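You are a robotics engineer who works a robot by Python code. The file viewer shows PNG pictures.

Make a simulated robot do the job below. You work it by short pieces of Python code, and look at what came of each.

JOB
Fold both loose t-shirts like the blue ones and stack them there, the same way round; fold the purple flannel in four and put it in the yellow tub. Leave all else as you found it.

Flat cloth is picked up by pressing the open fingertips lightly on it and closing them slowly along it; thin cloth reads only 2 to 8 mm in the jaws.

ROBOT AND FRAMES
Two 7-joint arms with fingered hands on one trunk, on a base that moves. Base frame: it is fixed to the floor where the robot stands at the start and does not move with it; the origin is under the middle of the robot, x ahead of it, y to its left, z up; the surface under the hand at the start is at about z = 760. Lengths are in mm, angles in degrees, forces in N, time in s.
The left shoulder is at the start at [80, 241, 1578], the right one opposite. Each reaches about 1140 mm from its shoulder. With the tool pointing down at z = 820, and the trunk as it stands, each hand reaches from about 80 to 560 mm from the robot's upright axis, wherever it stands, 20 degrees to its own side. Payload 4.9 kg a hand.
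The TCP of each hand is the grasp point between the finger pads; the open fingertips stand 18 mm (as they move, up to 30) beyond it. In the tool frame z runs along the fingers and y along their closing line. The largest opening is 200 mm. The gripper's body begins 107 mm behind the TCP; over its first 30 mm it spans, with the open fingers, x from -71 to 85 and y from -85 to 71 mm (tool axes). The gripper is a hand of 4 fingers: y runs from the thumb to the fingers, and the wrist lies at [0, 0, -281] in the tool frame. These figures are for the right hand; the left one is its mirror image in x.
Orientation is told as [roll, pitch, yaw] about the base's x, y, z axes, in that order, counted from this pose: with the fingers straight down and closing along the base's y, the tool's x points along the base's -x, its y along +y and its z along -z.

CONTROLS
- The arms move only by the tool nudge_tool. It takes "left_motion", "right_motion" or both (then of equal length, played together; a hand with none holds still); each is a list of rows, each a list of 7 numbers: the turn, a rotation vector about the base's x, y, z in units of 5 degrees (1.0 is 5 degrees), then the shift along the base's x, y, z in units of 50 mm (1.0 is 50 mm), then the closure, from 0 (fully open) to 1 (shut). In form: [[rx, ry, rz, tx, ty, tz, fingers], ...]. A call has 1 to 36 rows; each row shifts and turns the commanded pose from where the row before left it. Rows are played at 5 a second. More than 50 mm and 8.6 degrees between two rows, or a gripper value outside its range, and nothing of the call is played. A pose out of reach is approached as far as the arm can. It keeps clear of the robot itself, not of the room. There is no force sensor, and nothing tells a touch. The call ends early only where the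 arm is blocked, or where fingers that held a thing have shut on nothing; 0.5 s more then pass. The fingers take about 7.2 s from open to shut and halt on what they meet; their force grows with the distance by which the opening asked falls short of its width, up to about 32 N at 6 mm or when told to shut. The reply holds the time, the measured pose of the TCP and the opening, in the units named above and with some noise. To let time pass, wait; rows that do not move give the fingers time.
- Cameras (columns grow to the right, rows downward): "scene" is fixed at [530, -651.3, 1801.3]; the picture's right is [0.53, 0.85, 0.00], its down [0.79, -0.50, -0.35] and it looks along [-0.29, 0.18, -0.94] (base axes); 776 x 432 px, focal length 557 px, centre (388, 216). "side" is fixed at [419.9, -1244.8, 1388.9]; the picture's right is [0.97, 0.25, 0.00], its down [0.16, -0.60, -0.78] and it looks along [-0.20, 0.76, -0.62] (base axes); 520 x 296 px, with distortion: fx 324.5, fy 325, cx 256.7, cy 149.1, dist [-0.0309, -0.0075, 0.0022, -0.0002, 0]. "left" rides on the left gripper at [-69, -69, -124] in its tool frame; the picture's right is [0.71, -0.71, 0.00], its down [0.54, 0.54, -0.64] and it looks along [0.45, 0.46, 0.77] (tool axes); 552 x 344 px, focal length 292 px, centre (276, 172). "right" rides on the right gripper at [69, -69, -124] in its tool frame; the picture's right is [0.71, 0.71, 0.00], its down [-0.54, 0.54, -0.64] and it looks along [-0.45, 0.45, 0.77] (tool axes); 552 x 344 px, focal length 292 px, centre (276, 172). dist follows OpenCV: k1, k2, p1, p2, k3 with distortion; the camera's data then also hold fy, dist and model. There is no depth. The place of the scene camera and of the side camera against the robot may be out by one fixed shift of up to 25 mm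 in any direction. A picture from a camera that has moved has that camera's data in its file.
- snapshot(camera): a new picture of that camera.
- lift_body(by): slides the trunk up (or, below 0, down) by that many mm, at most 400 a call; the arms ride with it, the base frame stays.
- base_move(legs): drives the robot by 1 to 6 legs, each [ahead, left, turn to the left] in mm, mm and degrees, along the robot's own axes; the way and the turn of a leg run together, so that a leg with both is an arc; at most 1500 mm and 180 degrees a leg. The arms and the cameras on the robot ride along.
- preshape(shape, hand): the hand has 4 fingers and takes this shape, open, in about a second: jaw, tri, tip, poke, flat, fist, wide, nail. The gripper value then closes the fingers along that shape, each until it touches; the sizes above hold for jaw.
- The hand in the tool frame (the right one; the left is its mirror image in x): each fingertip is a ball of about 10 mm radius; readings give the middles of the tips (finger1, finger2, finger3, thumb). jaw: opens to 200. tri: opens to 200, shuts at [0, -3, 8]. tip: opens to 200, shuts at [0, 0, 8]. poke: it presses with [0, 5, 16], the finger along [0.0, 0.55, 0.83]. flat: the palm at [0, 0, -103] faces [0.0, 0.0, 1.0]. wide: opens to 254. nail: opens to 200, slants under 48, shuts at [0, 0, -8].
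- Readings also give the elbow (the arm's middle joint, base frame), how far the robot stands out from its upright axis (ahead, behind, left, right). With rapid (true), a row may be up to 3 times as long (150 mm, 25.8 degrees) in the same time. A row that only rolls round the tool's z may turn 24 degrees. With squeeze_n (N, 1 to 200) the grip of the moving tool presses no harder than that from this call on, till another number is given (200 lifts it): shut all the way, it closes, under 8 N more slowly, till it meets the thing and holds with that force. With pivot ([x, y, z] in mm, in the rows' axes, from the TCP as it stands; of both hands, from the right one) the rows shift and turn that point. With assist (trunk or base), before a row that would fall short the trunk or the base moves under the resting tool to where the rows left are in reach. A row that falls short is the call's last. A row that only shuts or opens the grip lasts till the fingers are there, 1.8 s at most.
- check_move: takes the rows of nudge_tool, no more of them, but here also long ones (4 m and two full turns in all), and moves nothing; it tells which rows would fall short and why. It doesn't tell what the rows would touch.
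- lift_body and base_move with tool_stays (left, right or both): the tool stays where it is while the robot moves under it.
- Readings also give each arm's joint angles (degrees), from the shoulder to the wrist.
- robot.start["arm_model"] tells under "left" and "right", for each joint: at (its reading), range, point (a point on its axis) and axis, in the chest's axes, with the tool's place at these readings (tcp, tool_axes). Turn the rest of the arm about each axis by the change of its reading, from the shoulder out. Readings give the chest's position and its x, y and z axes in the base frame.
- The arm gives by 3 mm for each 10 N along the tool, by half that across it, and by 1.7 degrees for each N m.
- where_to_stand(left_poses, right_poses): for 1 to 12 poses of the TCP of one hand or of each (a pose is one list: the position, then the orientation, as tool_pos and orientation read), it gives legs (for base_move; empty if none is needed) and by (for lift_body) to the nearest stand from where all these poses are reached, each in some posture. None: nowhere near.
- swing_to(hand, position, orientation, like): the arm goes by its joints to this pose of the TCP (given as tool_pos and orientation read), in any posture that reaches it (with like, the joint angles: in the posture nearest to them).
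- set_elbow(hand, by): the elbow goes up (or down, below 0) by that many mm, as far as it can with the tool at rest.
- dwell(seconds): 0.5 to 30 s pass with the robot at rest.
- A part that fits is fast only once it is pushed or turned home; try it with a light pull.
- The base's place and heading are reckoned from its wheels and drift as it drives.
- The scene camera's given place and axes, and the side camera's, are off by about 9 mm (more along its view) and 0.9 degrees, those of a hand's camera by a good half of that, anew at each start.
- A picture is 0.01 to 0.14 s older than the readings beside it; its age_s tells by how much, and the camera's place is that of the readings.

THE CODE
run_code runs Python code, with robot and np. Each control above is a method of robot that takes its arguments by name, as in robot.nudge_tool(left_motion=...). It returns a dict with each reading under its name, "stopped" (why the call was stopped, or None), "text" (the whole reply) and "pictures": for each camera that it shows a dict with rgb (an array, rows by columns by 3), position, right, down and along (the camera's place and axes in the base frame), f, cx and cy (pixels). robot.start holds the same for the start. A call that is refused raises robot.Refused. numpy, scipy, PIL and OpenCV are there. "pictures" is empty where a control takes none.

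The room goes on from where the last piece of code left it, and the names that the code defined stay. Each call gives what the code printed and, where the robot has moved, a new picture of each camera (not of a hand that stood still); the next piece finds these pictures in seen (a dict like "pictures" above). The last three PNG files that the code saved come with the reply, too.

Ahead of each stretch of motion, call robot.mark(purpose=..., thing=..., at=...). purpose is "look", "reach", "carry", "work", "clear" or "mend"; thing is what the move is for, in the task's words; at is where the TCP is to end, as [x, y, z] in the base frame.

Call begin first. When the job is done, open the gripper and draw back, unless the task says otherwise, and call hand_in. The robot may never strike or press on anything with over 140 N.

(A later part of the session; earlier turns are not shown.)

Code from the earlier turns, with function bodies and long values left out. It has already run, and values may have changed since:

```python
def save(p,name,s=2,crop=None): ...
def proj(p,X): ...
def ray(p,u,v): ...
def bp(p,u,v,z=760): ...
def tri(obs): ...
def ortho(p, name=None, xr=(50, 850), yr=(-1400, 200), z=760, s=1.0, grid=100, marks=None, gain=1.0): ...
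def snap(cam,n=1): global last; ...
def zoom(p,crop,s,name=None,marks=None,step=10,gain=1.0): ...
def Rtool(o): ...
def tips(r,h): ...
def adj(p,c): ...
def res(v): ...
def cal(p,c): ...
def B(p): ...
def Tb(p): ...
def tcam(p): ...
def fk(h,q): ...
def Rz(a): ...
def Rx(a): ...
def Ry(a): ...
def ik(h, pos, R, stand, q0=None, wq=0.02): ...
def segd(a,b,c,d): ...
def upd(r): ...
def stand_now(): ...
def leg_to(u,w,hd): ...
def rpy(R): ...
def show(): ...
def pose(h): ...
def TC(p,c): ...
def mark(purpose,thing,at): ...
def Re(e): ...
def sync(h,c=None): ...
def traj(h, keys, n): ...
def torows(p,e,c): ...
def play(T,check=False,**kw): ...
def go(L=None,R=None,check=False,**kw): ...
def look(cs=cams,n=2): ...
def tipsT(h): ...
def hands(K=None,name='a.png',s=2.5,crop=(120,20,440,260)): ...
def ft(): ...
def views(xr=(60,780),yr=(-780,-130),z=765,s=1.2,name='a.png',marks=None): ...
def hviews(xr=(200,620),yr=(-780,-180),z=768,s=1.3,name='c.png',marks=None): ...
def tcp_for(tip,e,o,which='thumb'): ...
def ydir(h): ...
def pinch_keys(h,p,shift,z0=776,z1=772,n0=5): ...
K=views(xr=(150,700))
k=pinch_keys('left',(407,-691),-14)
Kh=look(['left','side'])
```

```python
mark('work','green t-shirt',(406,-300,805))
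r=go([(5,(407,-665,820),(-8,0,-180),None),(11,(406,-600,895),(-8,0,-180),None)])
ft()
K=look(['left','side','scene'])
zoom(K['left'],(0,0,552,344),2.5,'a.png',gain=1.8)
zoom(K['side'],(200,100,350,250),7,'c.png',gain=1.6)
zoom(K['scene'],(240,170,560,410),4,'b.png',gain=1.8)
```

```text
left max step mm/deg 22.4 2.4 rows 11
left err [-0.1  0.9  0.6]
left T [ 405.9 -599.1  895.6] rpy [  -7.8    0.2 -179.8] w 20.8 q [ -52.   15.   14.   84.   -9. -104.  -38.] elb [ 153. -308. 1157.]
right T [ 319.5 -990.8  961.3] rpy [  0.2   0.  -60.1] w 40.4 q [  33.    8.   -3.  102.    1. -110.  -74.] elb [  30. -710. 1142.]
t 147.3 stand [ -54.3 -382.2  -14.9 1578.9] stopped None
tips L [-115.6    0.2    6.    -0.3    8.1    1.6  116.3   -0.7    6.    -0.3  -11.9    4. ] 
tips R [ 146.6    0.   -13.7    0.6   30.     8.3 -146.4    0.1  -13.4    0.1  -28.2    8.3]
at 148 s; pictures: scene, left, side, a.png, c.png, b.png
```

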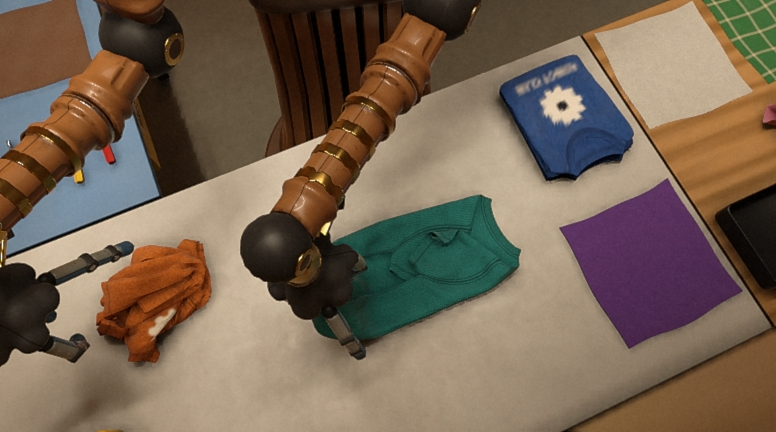

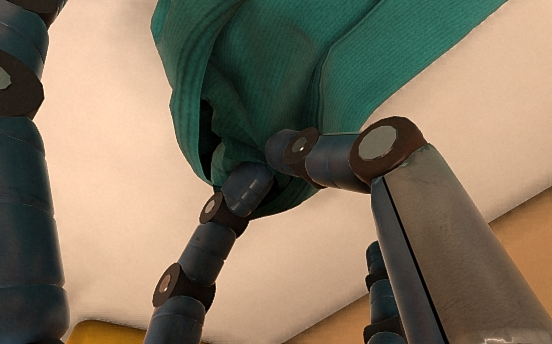

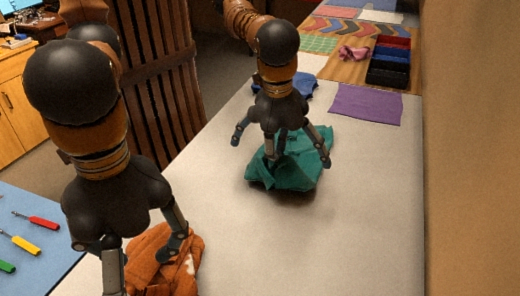

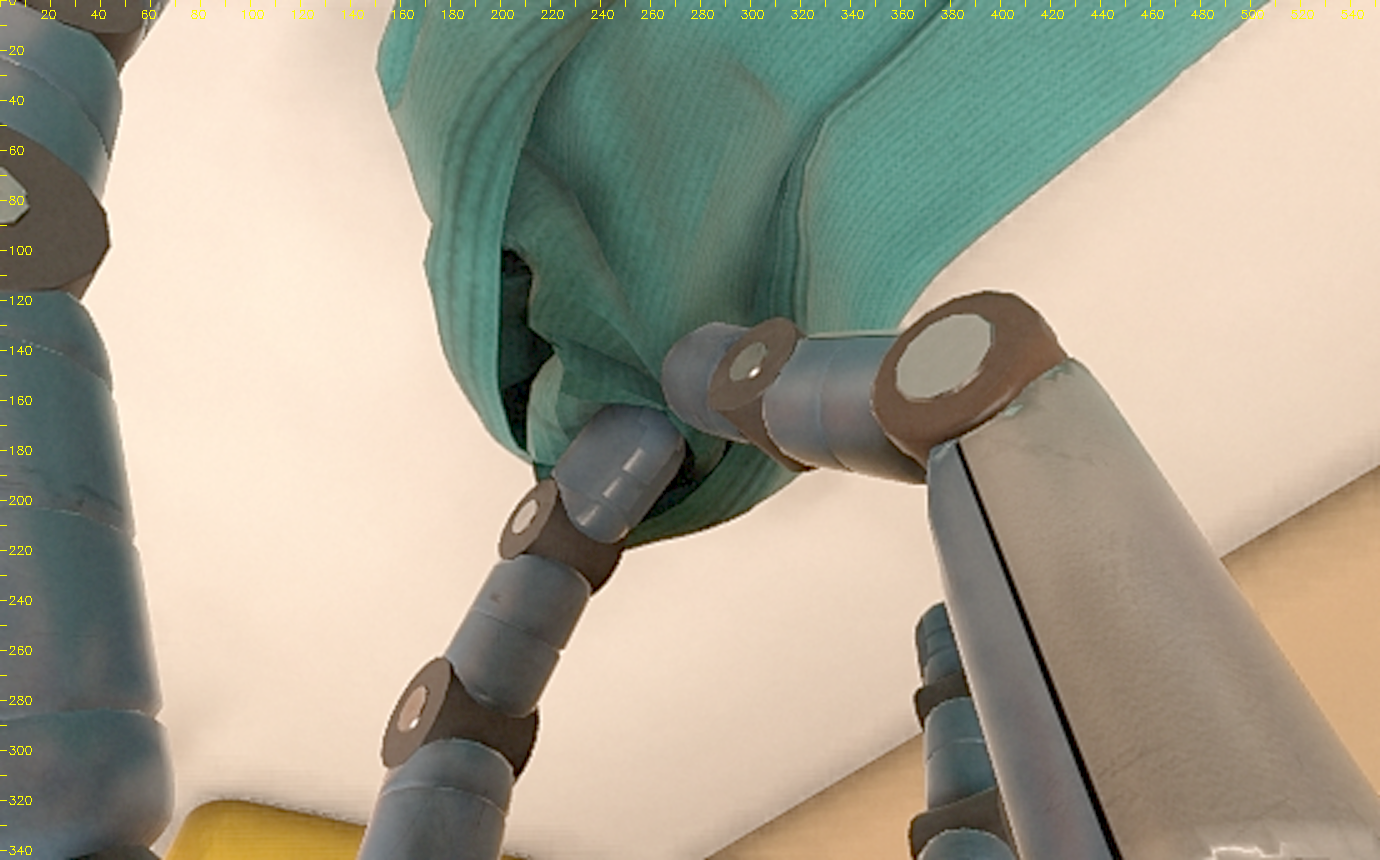

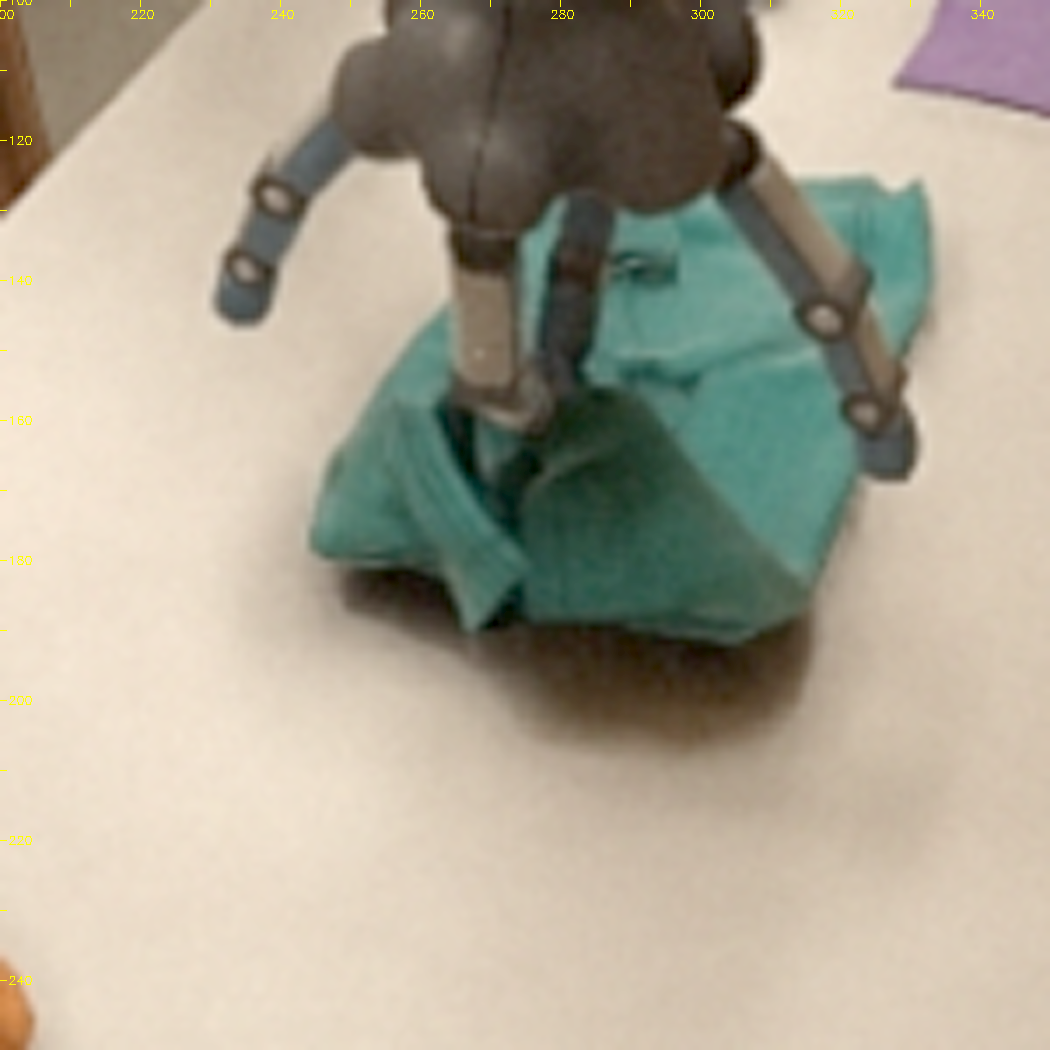

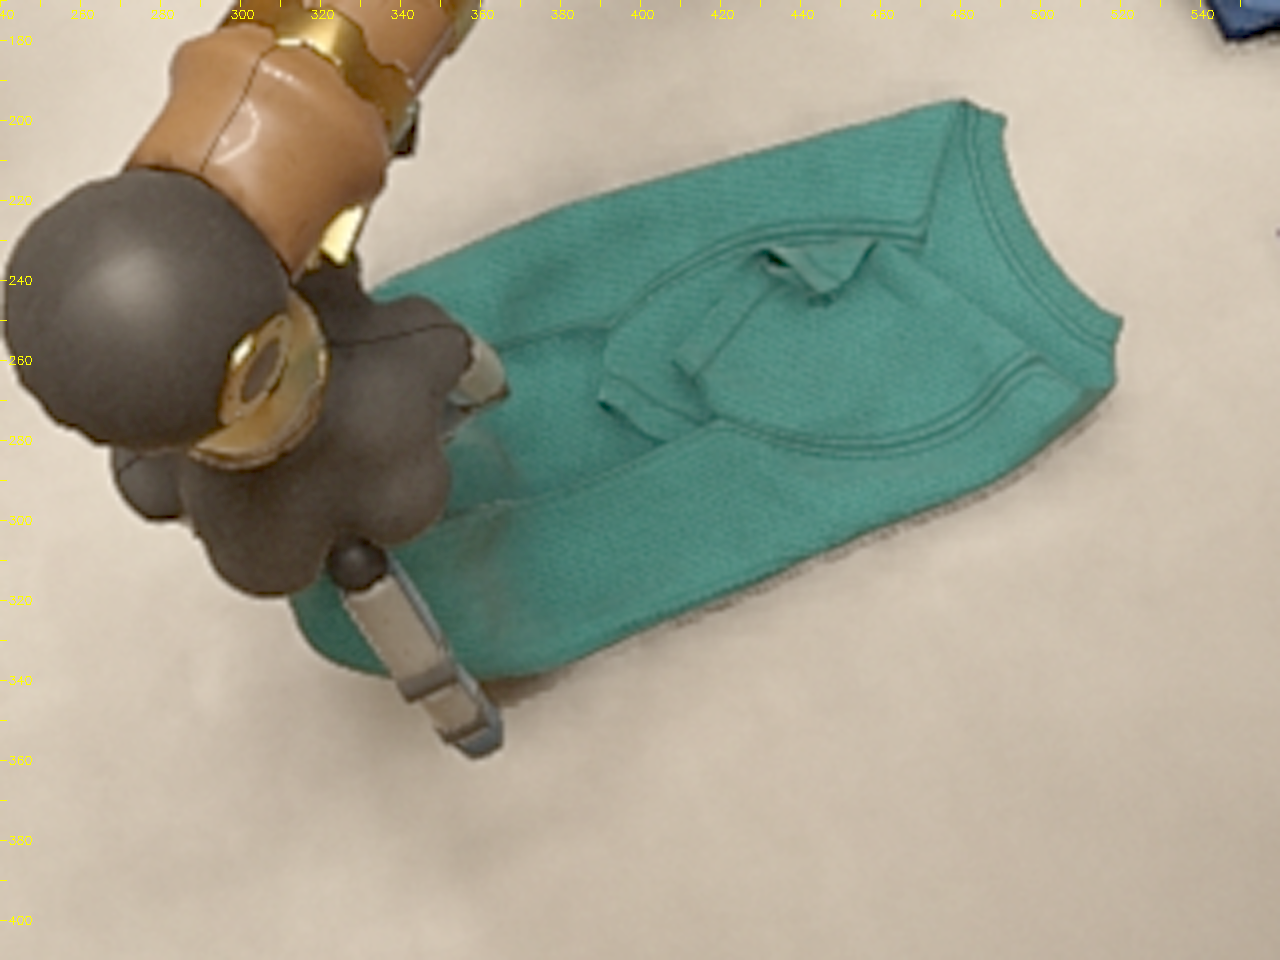

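```python
r=go([(7,(406,-495,922),(4,0,-180),None),(13,(405,-390,895),(18,0,-180),None),(19,(404,-322,820),(30,0,-180),None)])
ft()
K=views(xr=(200,620),yr=(-650,-130),s=1.5,z=772)
Kh=look(['left'])
zoom(Kh['left'],(0,0,552,344),2.5,'b.png',gain=1.8)
zoom(K['side'],(230,90,370,200),8,'c.png',gain=1.6)
```

```text
left max step mm/deg 22.4 2.6 rows 19
left err [-0.   1.3  0. ]
left T [ 404.  -320.7  820. ] rpy [  29.9    0.1 -179.7] w 20.8 q [-36. -22.  32. 102.  40. -74. -76.] elb [  18.  -55. 1150.]
right T [ 319.8 -989.7  961.7] rpy [  0.2   0.  -60. ] w 40.4 q [  33.    8.   -3.  102.    1. -110.  -74.] elb [  32. -711. 1142.]
t 152.3 stand [ -54.3 -382.2  -14.9 1579.2] stopped None
tips L [-115.6    0.2    6.    -0.3    8.1    1.6  116.3   -0.7    6.    -0.3  -11.9    4. ] 
tips R [ 146.6    0.   -13.7    0.6   30.     8.3 -146.4    0.1  -13.4    0.1  -28.2    8.3]
at 153 s; pictures: scene, left, side, a.png, b.png, c.png
```

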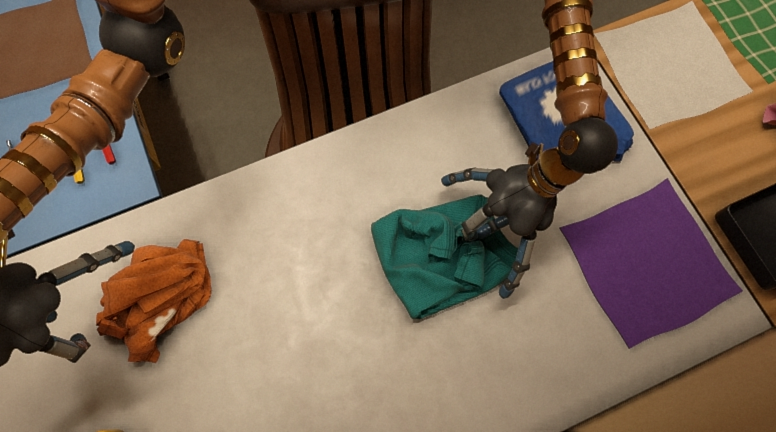

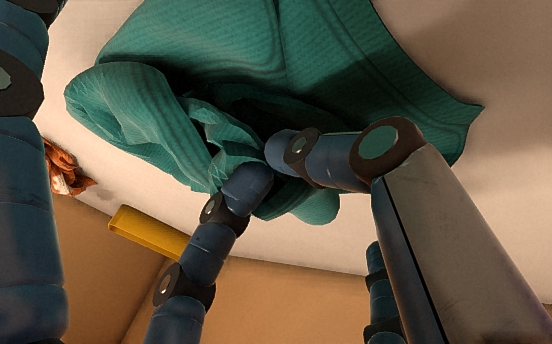

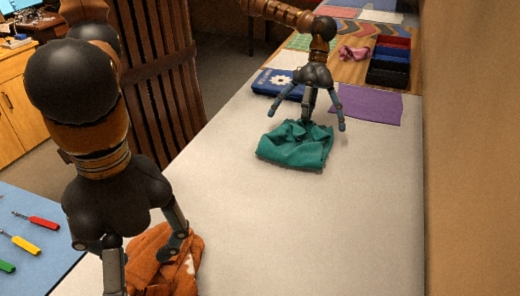

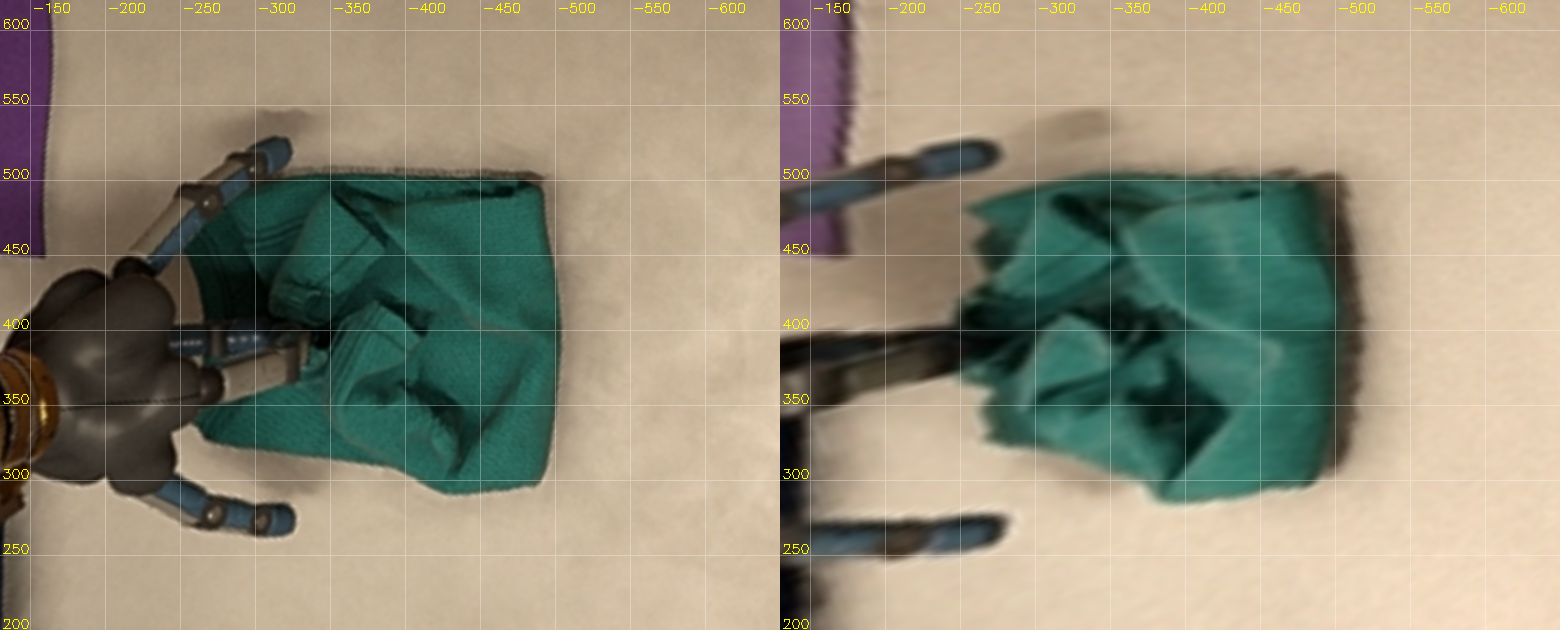

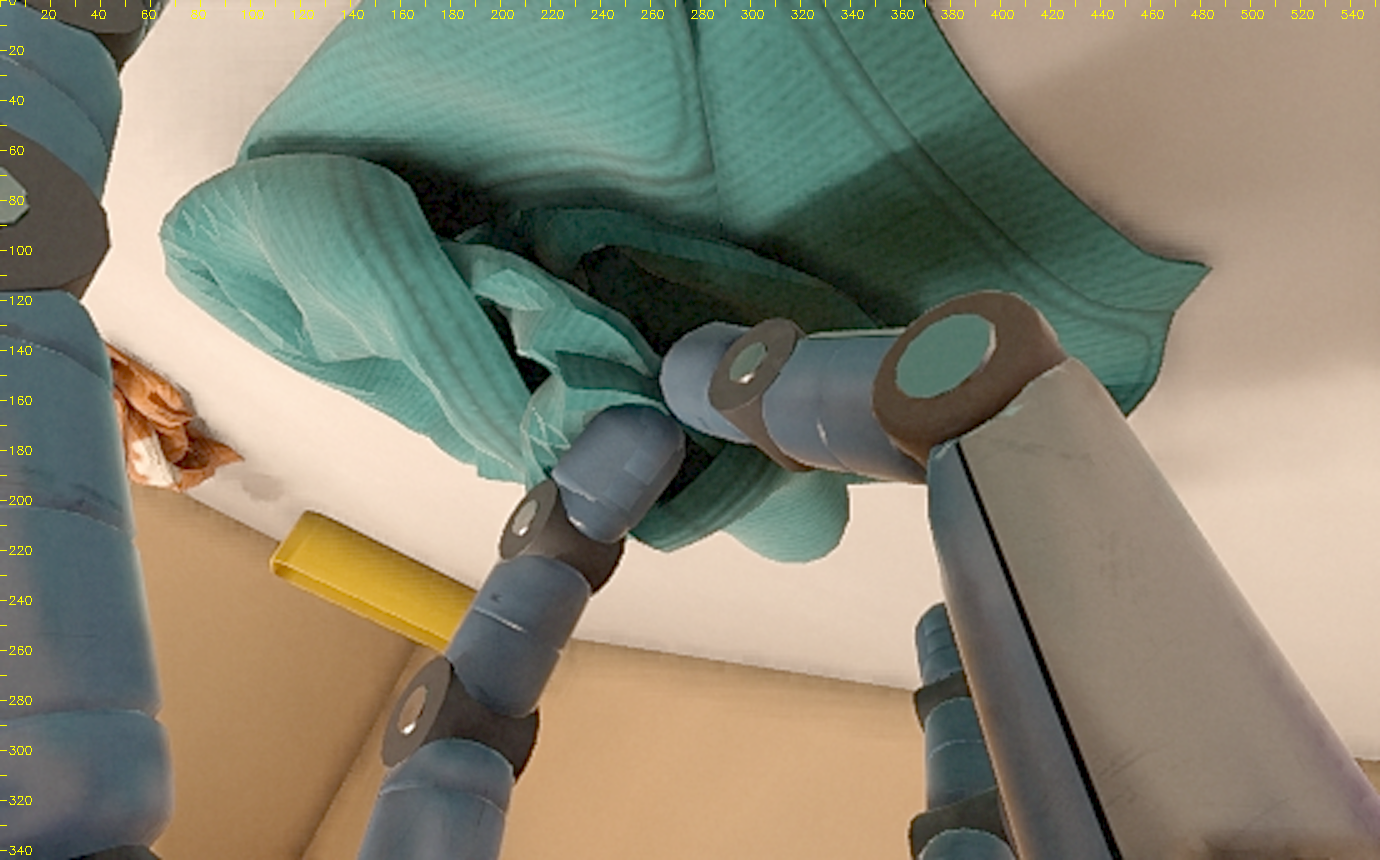

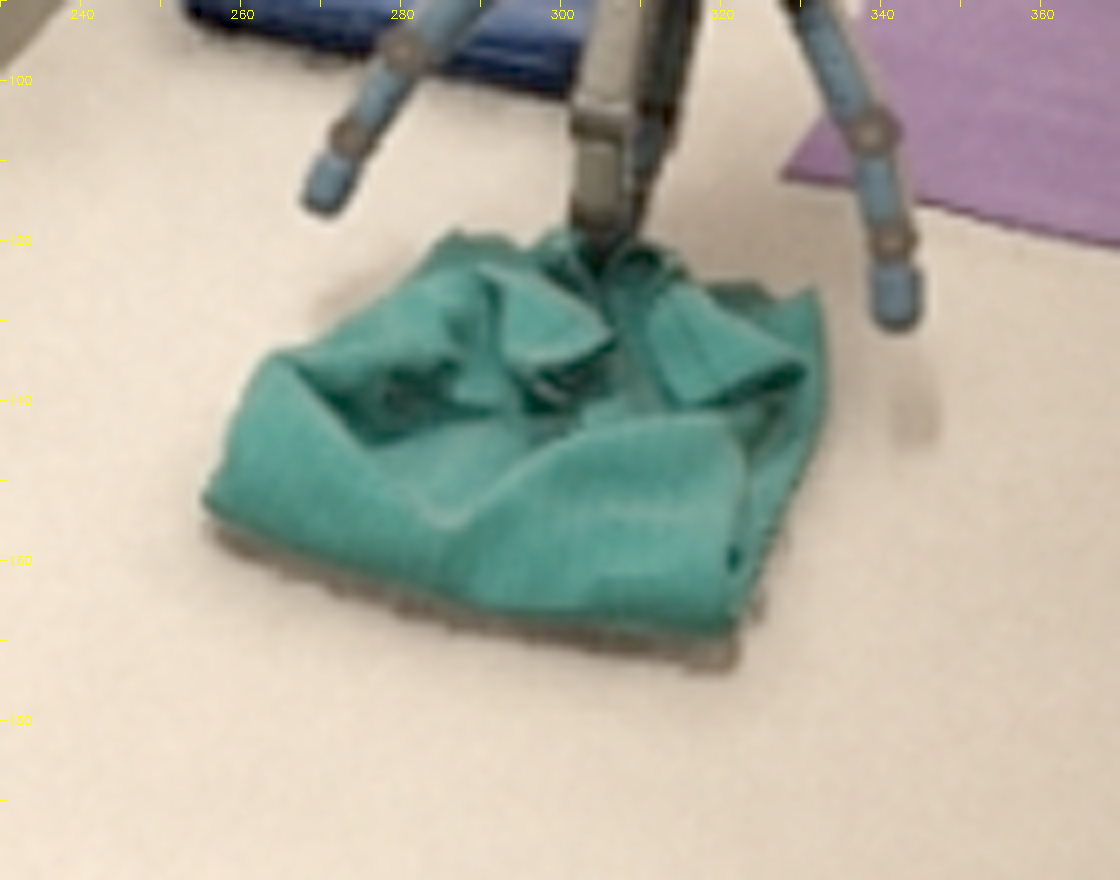

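```python
mark('clear','green t-shirt',(404,-250,880))
r=go([(3,(404,-308,806),(32,0,-180),None),(8,None,None,0.85),(14,(404,-262,806),(28,0,-180),0.8),(22,(404,-262,885),(10,0,-180),0.78)])
K=views(xr=(200,620),yr=(-650,-130),s=1.5,z=790)
Kh=look(['left'],3)
zoom(Kh['left'],(0,0,552,344),2.8,'b.png',gain=1.8)
zoom(K['side'],(240,100,350,180),12,'c.png',gain=1.6)
```

```text
left max step mm/deg 14.5 3.1 rows 22
left err [0.1 1.  0.4]
left T [ 404.1 -261.   885.4] rpy [   9.9    0.  -179.8] w 45.2 q [-40. -22.  33. 116.  21. -93. -63.] elb [  24.  -45. 1152.]
right T [ 319.7 -989.7  961.7] rpy [  0.2   0.  -60.1] w 40.4 q [  33.    8.   -3.  102.    1. -110.  -74.] elb [  31. -711. 1143.]
t 158.1 stand [ -54.3 -382.2  -14.9 1579.4] stopped None
at 158 s; pictures: scene, left, side, a.png, b.png, c.png
```

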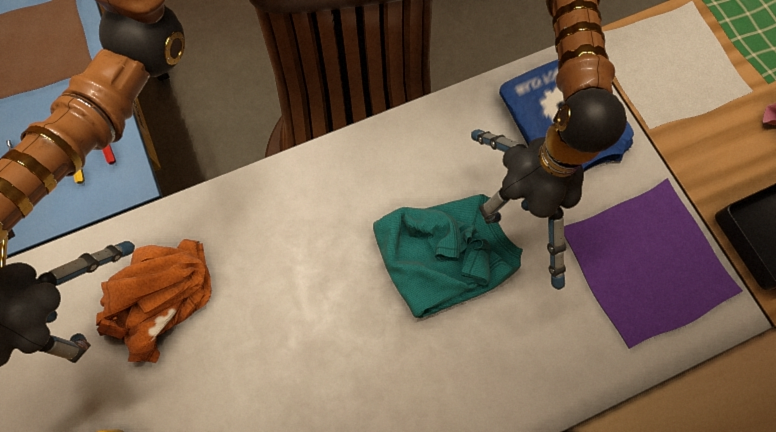

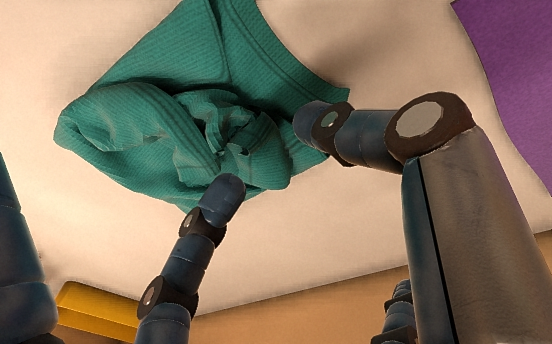

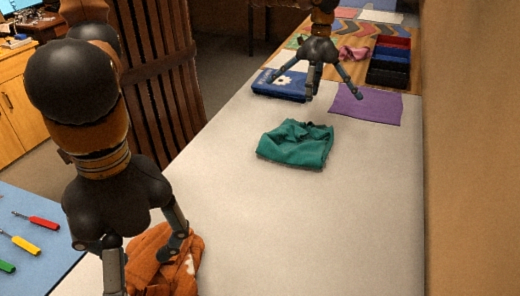

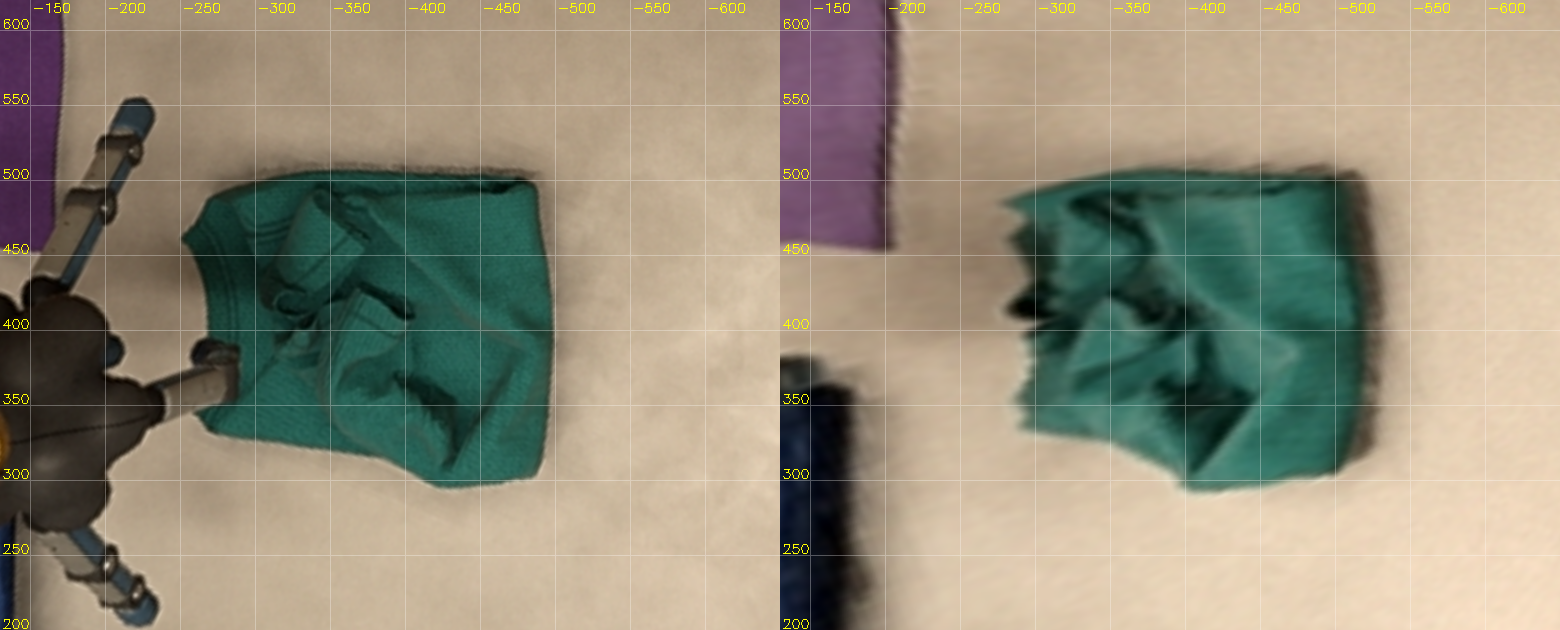

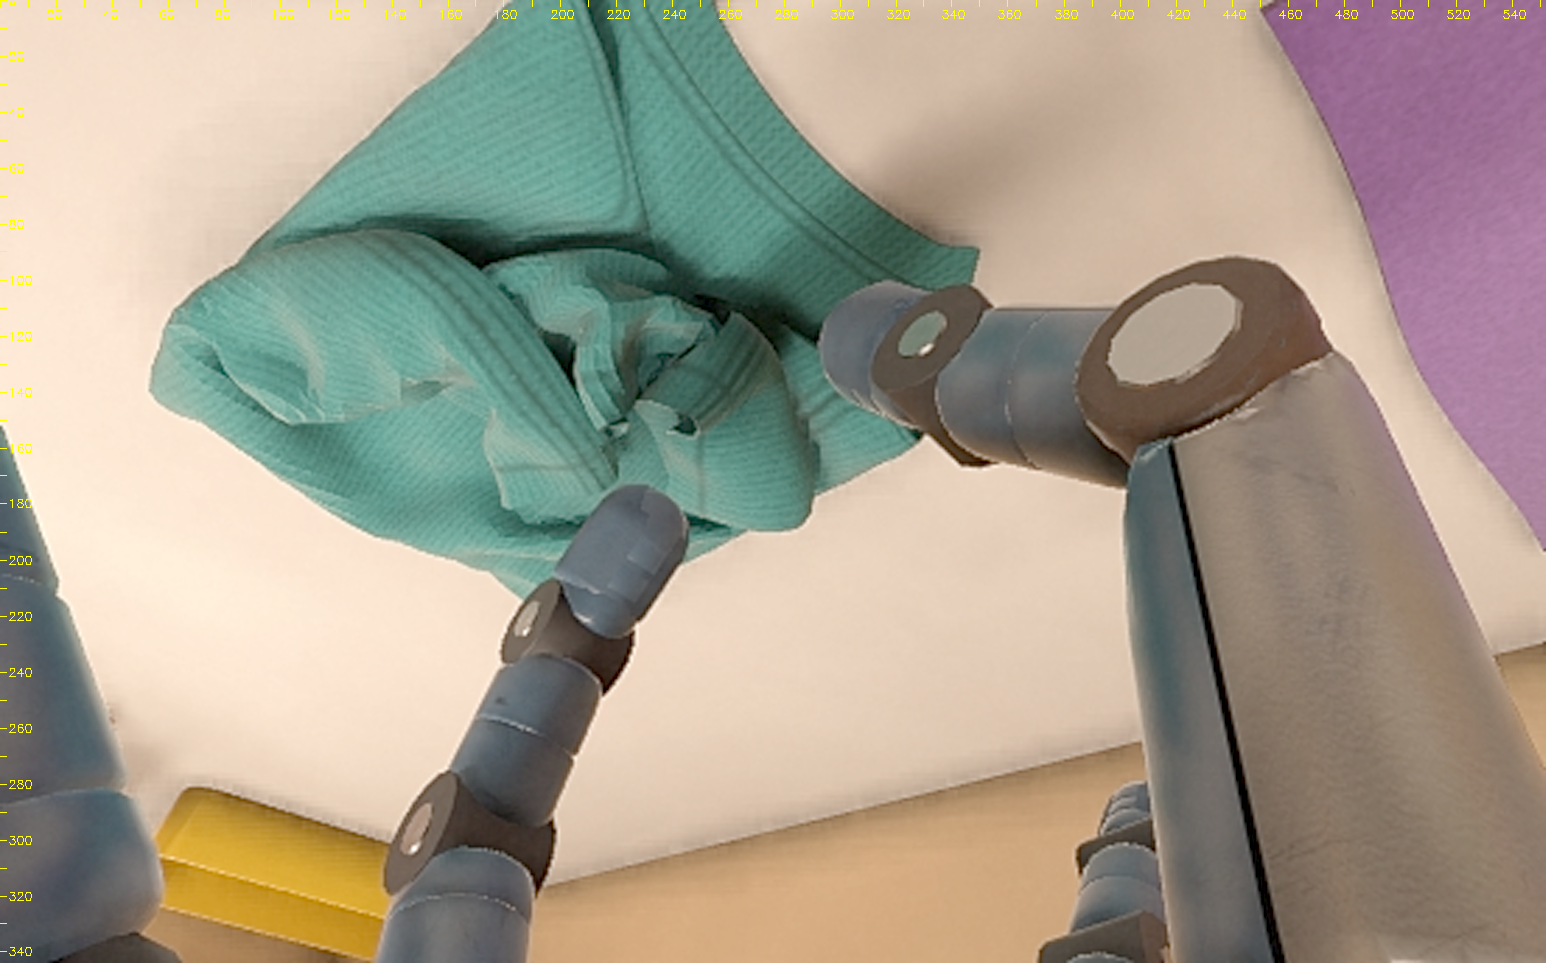

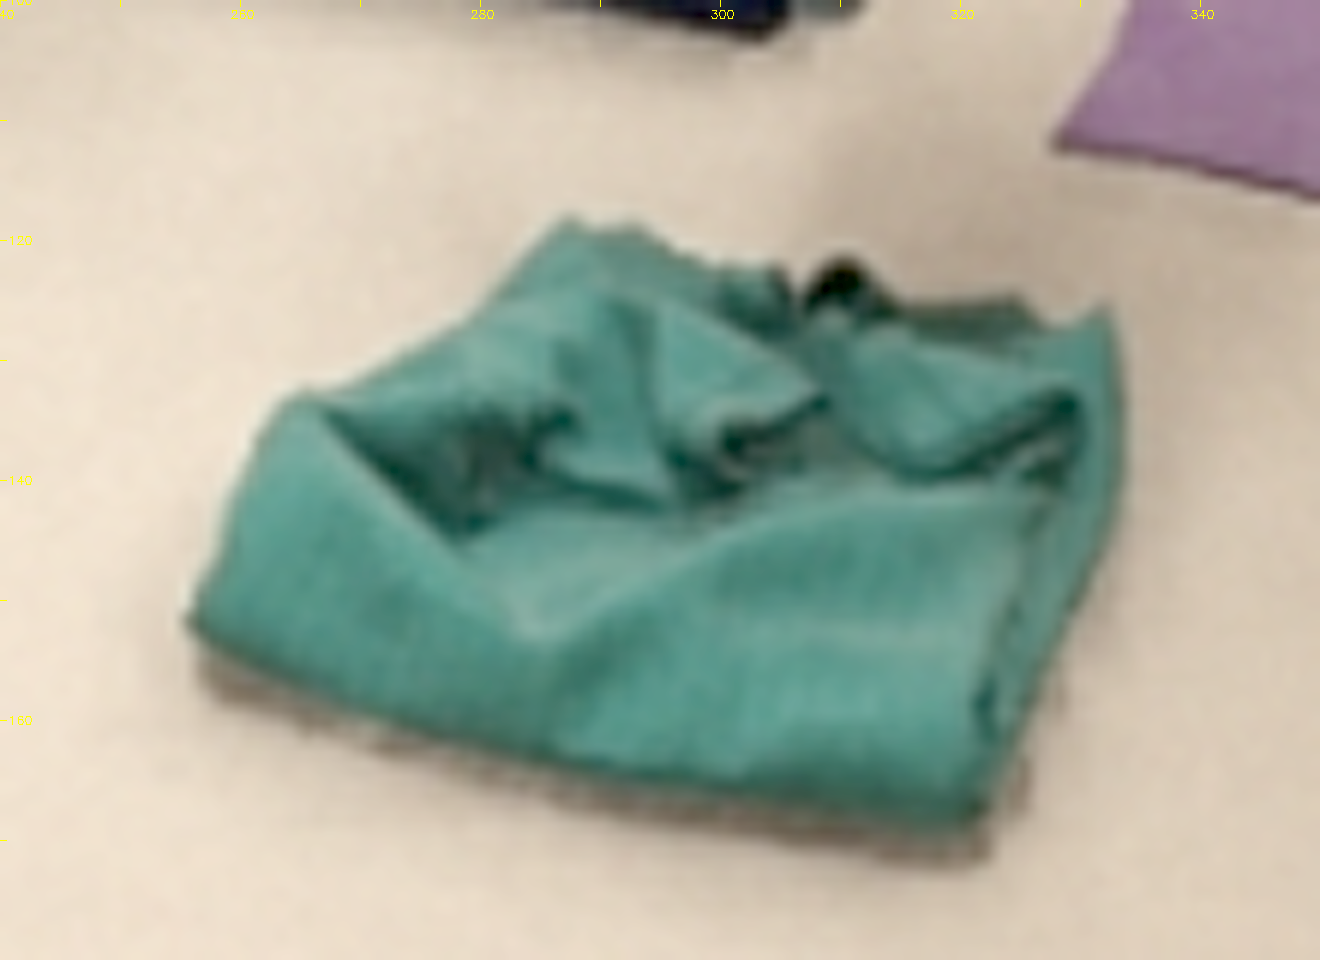

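```python
KL1=Kh['left']; KS1=K
mark('mend','green t-shirt',(455,-362,855))
r=go([(18,(455,-362,858),(0,0,-90),0.8)])
Kh=look(['left'],3); KL2=Kh['left']
zoom(KL2,(100,0,552,300),3.4,'b.png',gain=1.9)
zoom(KS1['scene'],(360,185,530,325),8,'a.png',gain=1.9)
```

```text
left max step mm/deg 9.6 7.5 rows 18
left err [-0.3  0.5 -0.2]
left T [ 454.7 -361.5  857.8] rpy [  0.    0.1 -90. ] w 40.4 q [-30.  -5.  15. 102.   1. -97.  29.] elb [  92. -162. 1131.]
right T [ 319.5 -990.1  961.5] rpy [  0.2   0.  -60.1] w 40.4 q [  33.    8.   -3.  102.    1. -110.  -74.] elb [  31. -711. 1143.]
t 162.2 stand [ -54.3 -382.2  -14.9 1579.4] stopped None
at 162 s; pictures: scene, left, side, b.png, a.png
```

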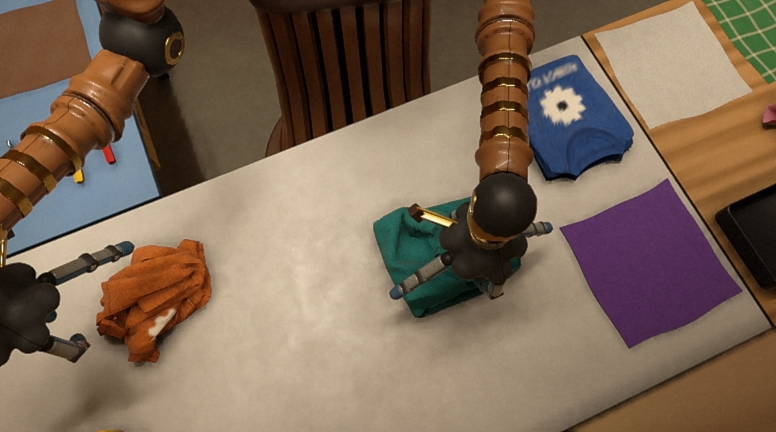

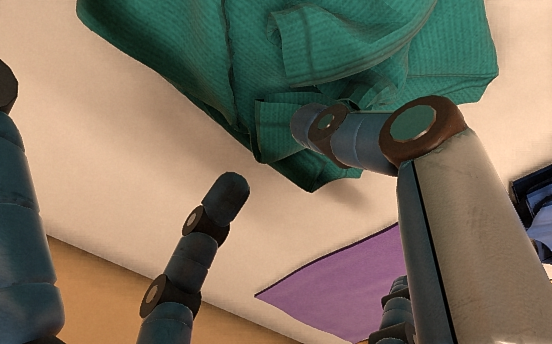

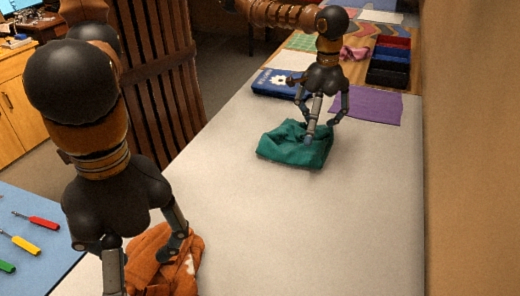

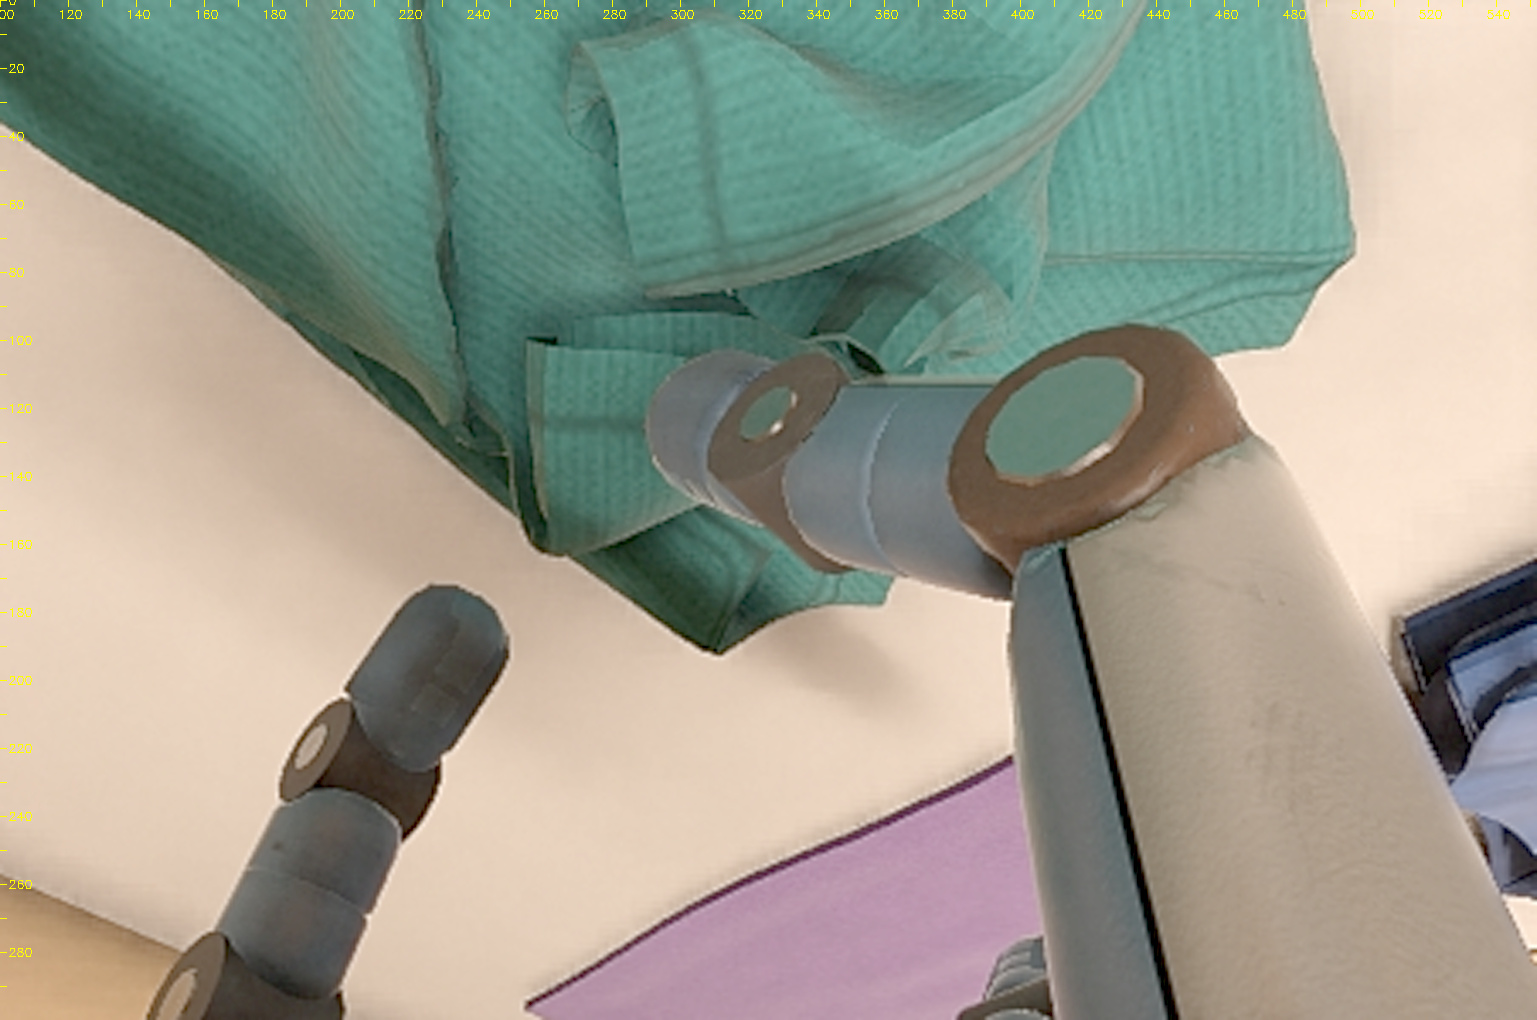

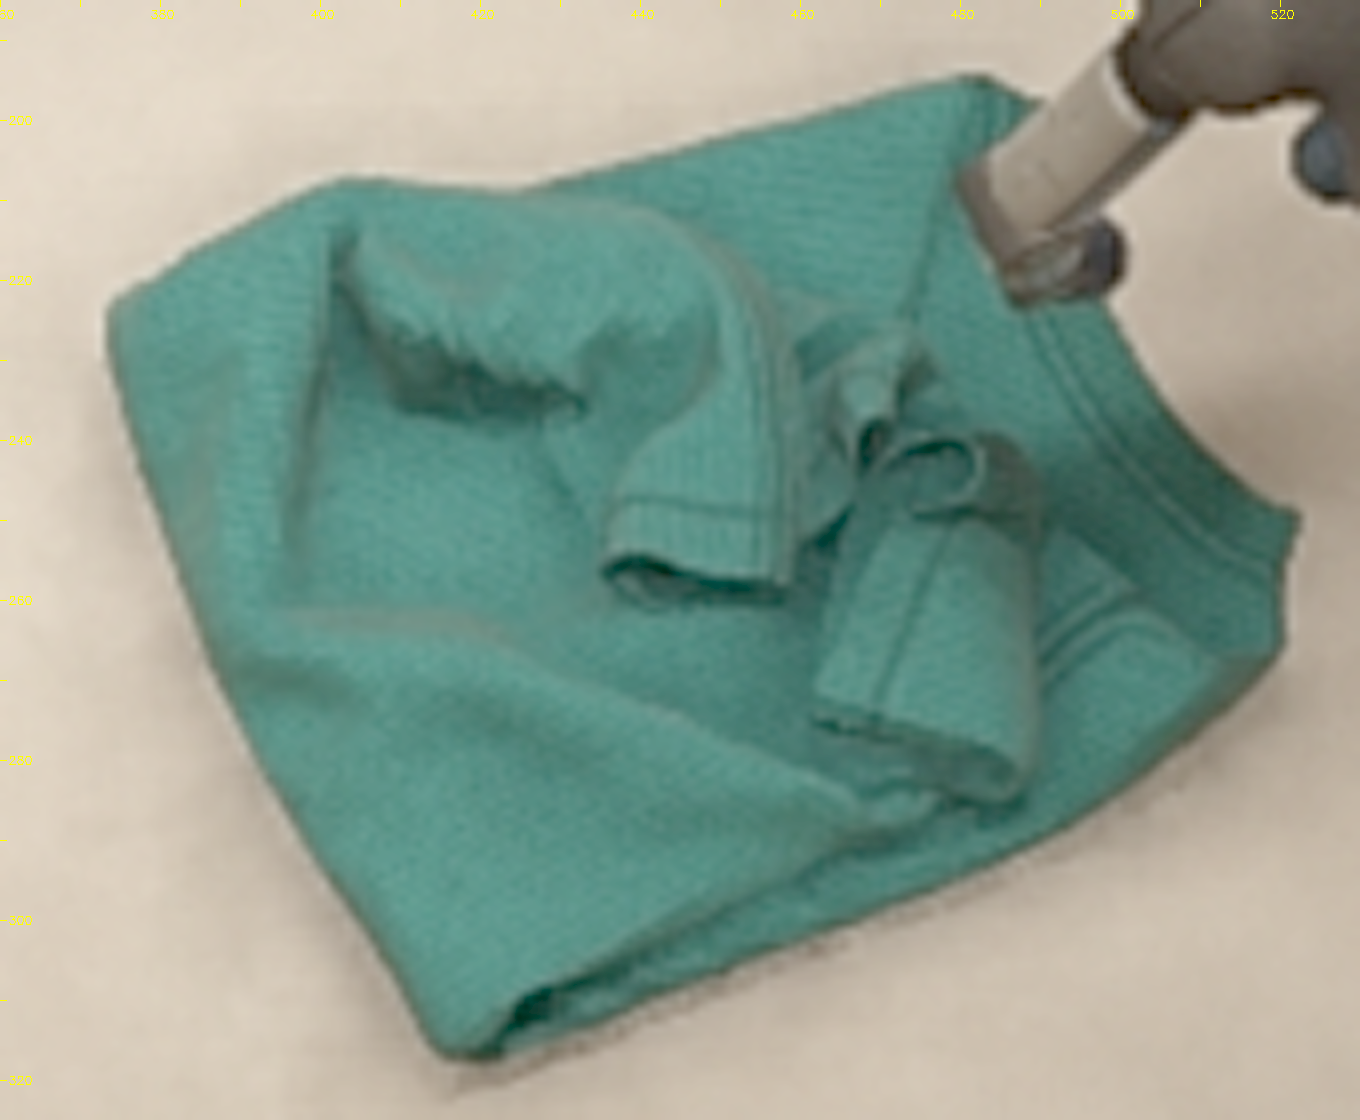

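```python
SC=KS1['scene']; SD=KS1['side']
for n,o in [('far corner',[(KL2,255,100),(SC,461.5,273.3),(SD,317,140)]),('far kink',[(KL2,262,162),(SC,487,284),(SD,329,133)]),
 ('near true corner',[(KL2,289,87),(SC,458,258),(SD,308,133)]),('near hem bend',[(KL2,271,12),(SC,436,256),(KL1,180,181)]),
 ('valley end',[(KL2,235,125),(SC,468,286),(SD,324,141)]),('near kink',[(SC,402,210),(SD,265,133),(KL1,60,115)]),
 ('near base pt',[(SC,432.5,235.5),(KL1,143,141)]),('fold far corner',[(SC,417,316),(SD,320,168)]),('fold near corner',[(SC,374,224),(SD,256,152)]),('V',[(SC,394,261),(SD,285,153)]),('ring',[(SC,478,240),(SD,310,122)])]:
    print(n,tri(o))
```

```text
far corner (array([ 457.1, -373.6,  788.3]), [1.022124218309321, 1.164096504499292, 0.7509594049953804])
far kink (array([ 489.1, -339.2,  797.9]), [3.625405612719452, 6.436935628766421, 3.318068017709776])
near true corner (array([ 428.9, -370.3,  804.6]), [1.5143512398475703, 2.3536054641073623, 1.9786766455571327])
near hem bend (array([ 409.7, -407.3,  808.8]), [2.7095448778924025, 2.6489402496595784, 1.0617597090444033])
valley end (array([ 481. , -372.2,  789.6]), [2.366406374577484, 2.9539514932146145, 1.7771576637785687])
near kink (array([ 302.1, -425.3,  806.2]), [4.080958140208653, 3.7779255015724686, 5.744550240132349])
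near base pt (array([ 365.9, -396.8,  800. ]), [6.227415486644285, 6.227415486644232])
fold far corner (array([ 494.1, -481. ,  773.6]), [0.2589213329047908, 0.2589213329046749])
fold near corner (array([ 300.3, -484.6,  776.7]), [0.227282797769032, 0.2272827977691353])
V (array([ 388.3, -480.6,  796.4]), [0.6447511542727596, 0.6447511542727936])
ring (array([ 418.8, -325.8,  816.5]), [1.617038211463679, 1.6170382114638127])
at 162 s; pictures: none, as the robot has not moved
```

```python
mark('mend','green t-shirt',(502,-272,800))
r=go([(7,(457,-392,825),-108,0.95),(11,(457,-390,799),-110,None),(16,(472,-352,801),None,None),(21,(490,-310,803),None,None),(26,(502,-270,799),None,None),(31,(505,-245,850),None,None)])
K=look(['scene','side','left'],3)
zoom(K['scene'],(360,185,530,325),7,'a.png',gain=1.9)
zoom(K['side'],(240,100,350,180),12,'c.png',gain=1.6)
zoom(K['left'],(100,0,552,300),3,'b.png',gain=1.9)
```

```text
left max step mm/deg 16.2 3.6 rows 31
left err [-0.1  0.5  0.4]
left T [ 504.9 -244.5  850.4] rpy [   0.2    0.3 -110. ] w 9.6 q [-21.  -4.  23. 100.   2. -96.  -7.] elb [  96. -160. 1131.]
right T [ 319.7 -989.9  961.6] rpy [  0.2   0.  -60.1] w 40.4 q [  33.    8.   -3.  102.    1. -110.  -74.] elb [  31. -711. 1143.]
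t 168.9 stand [ -54.3 -382.2  -14.9 1579.4] stopped None
at 169 s; pictures: scene, left, side, a.png, c.png, b.png
```

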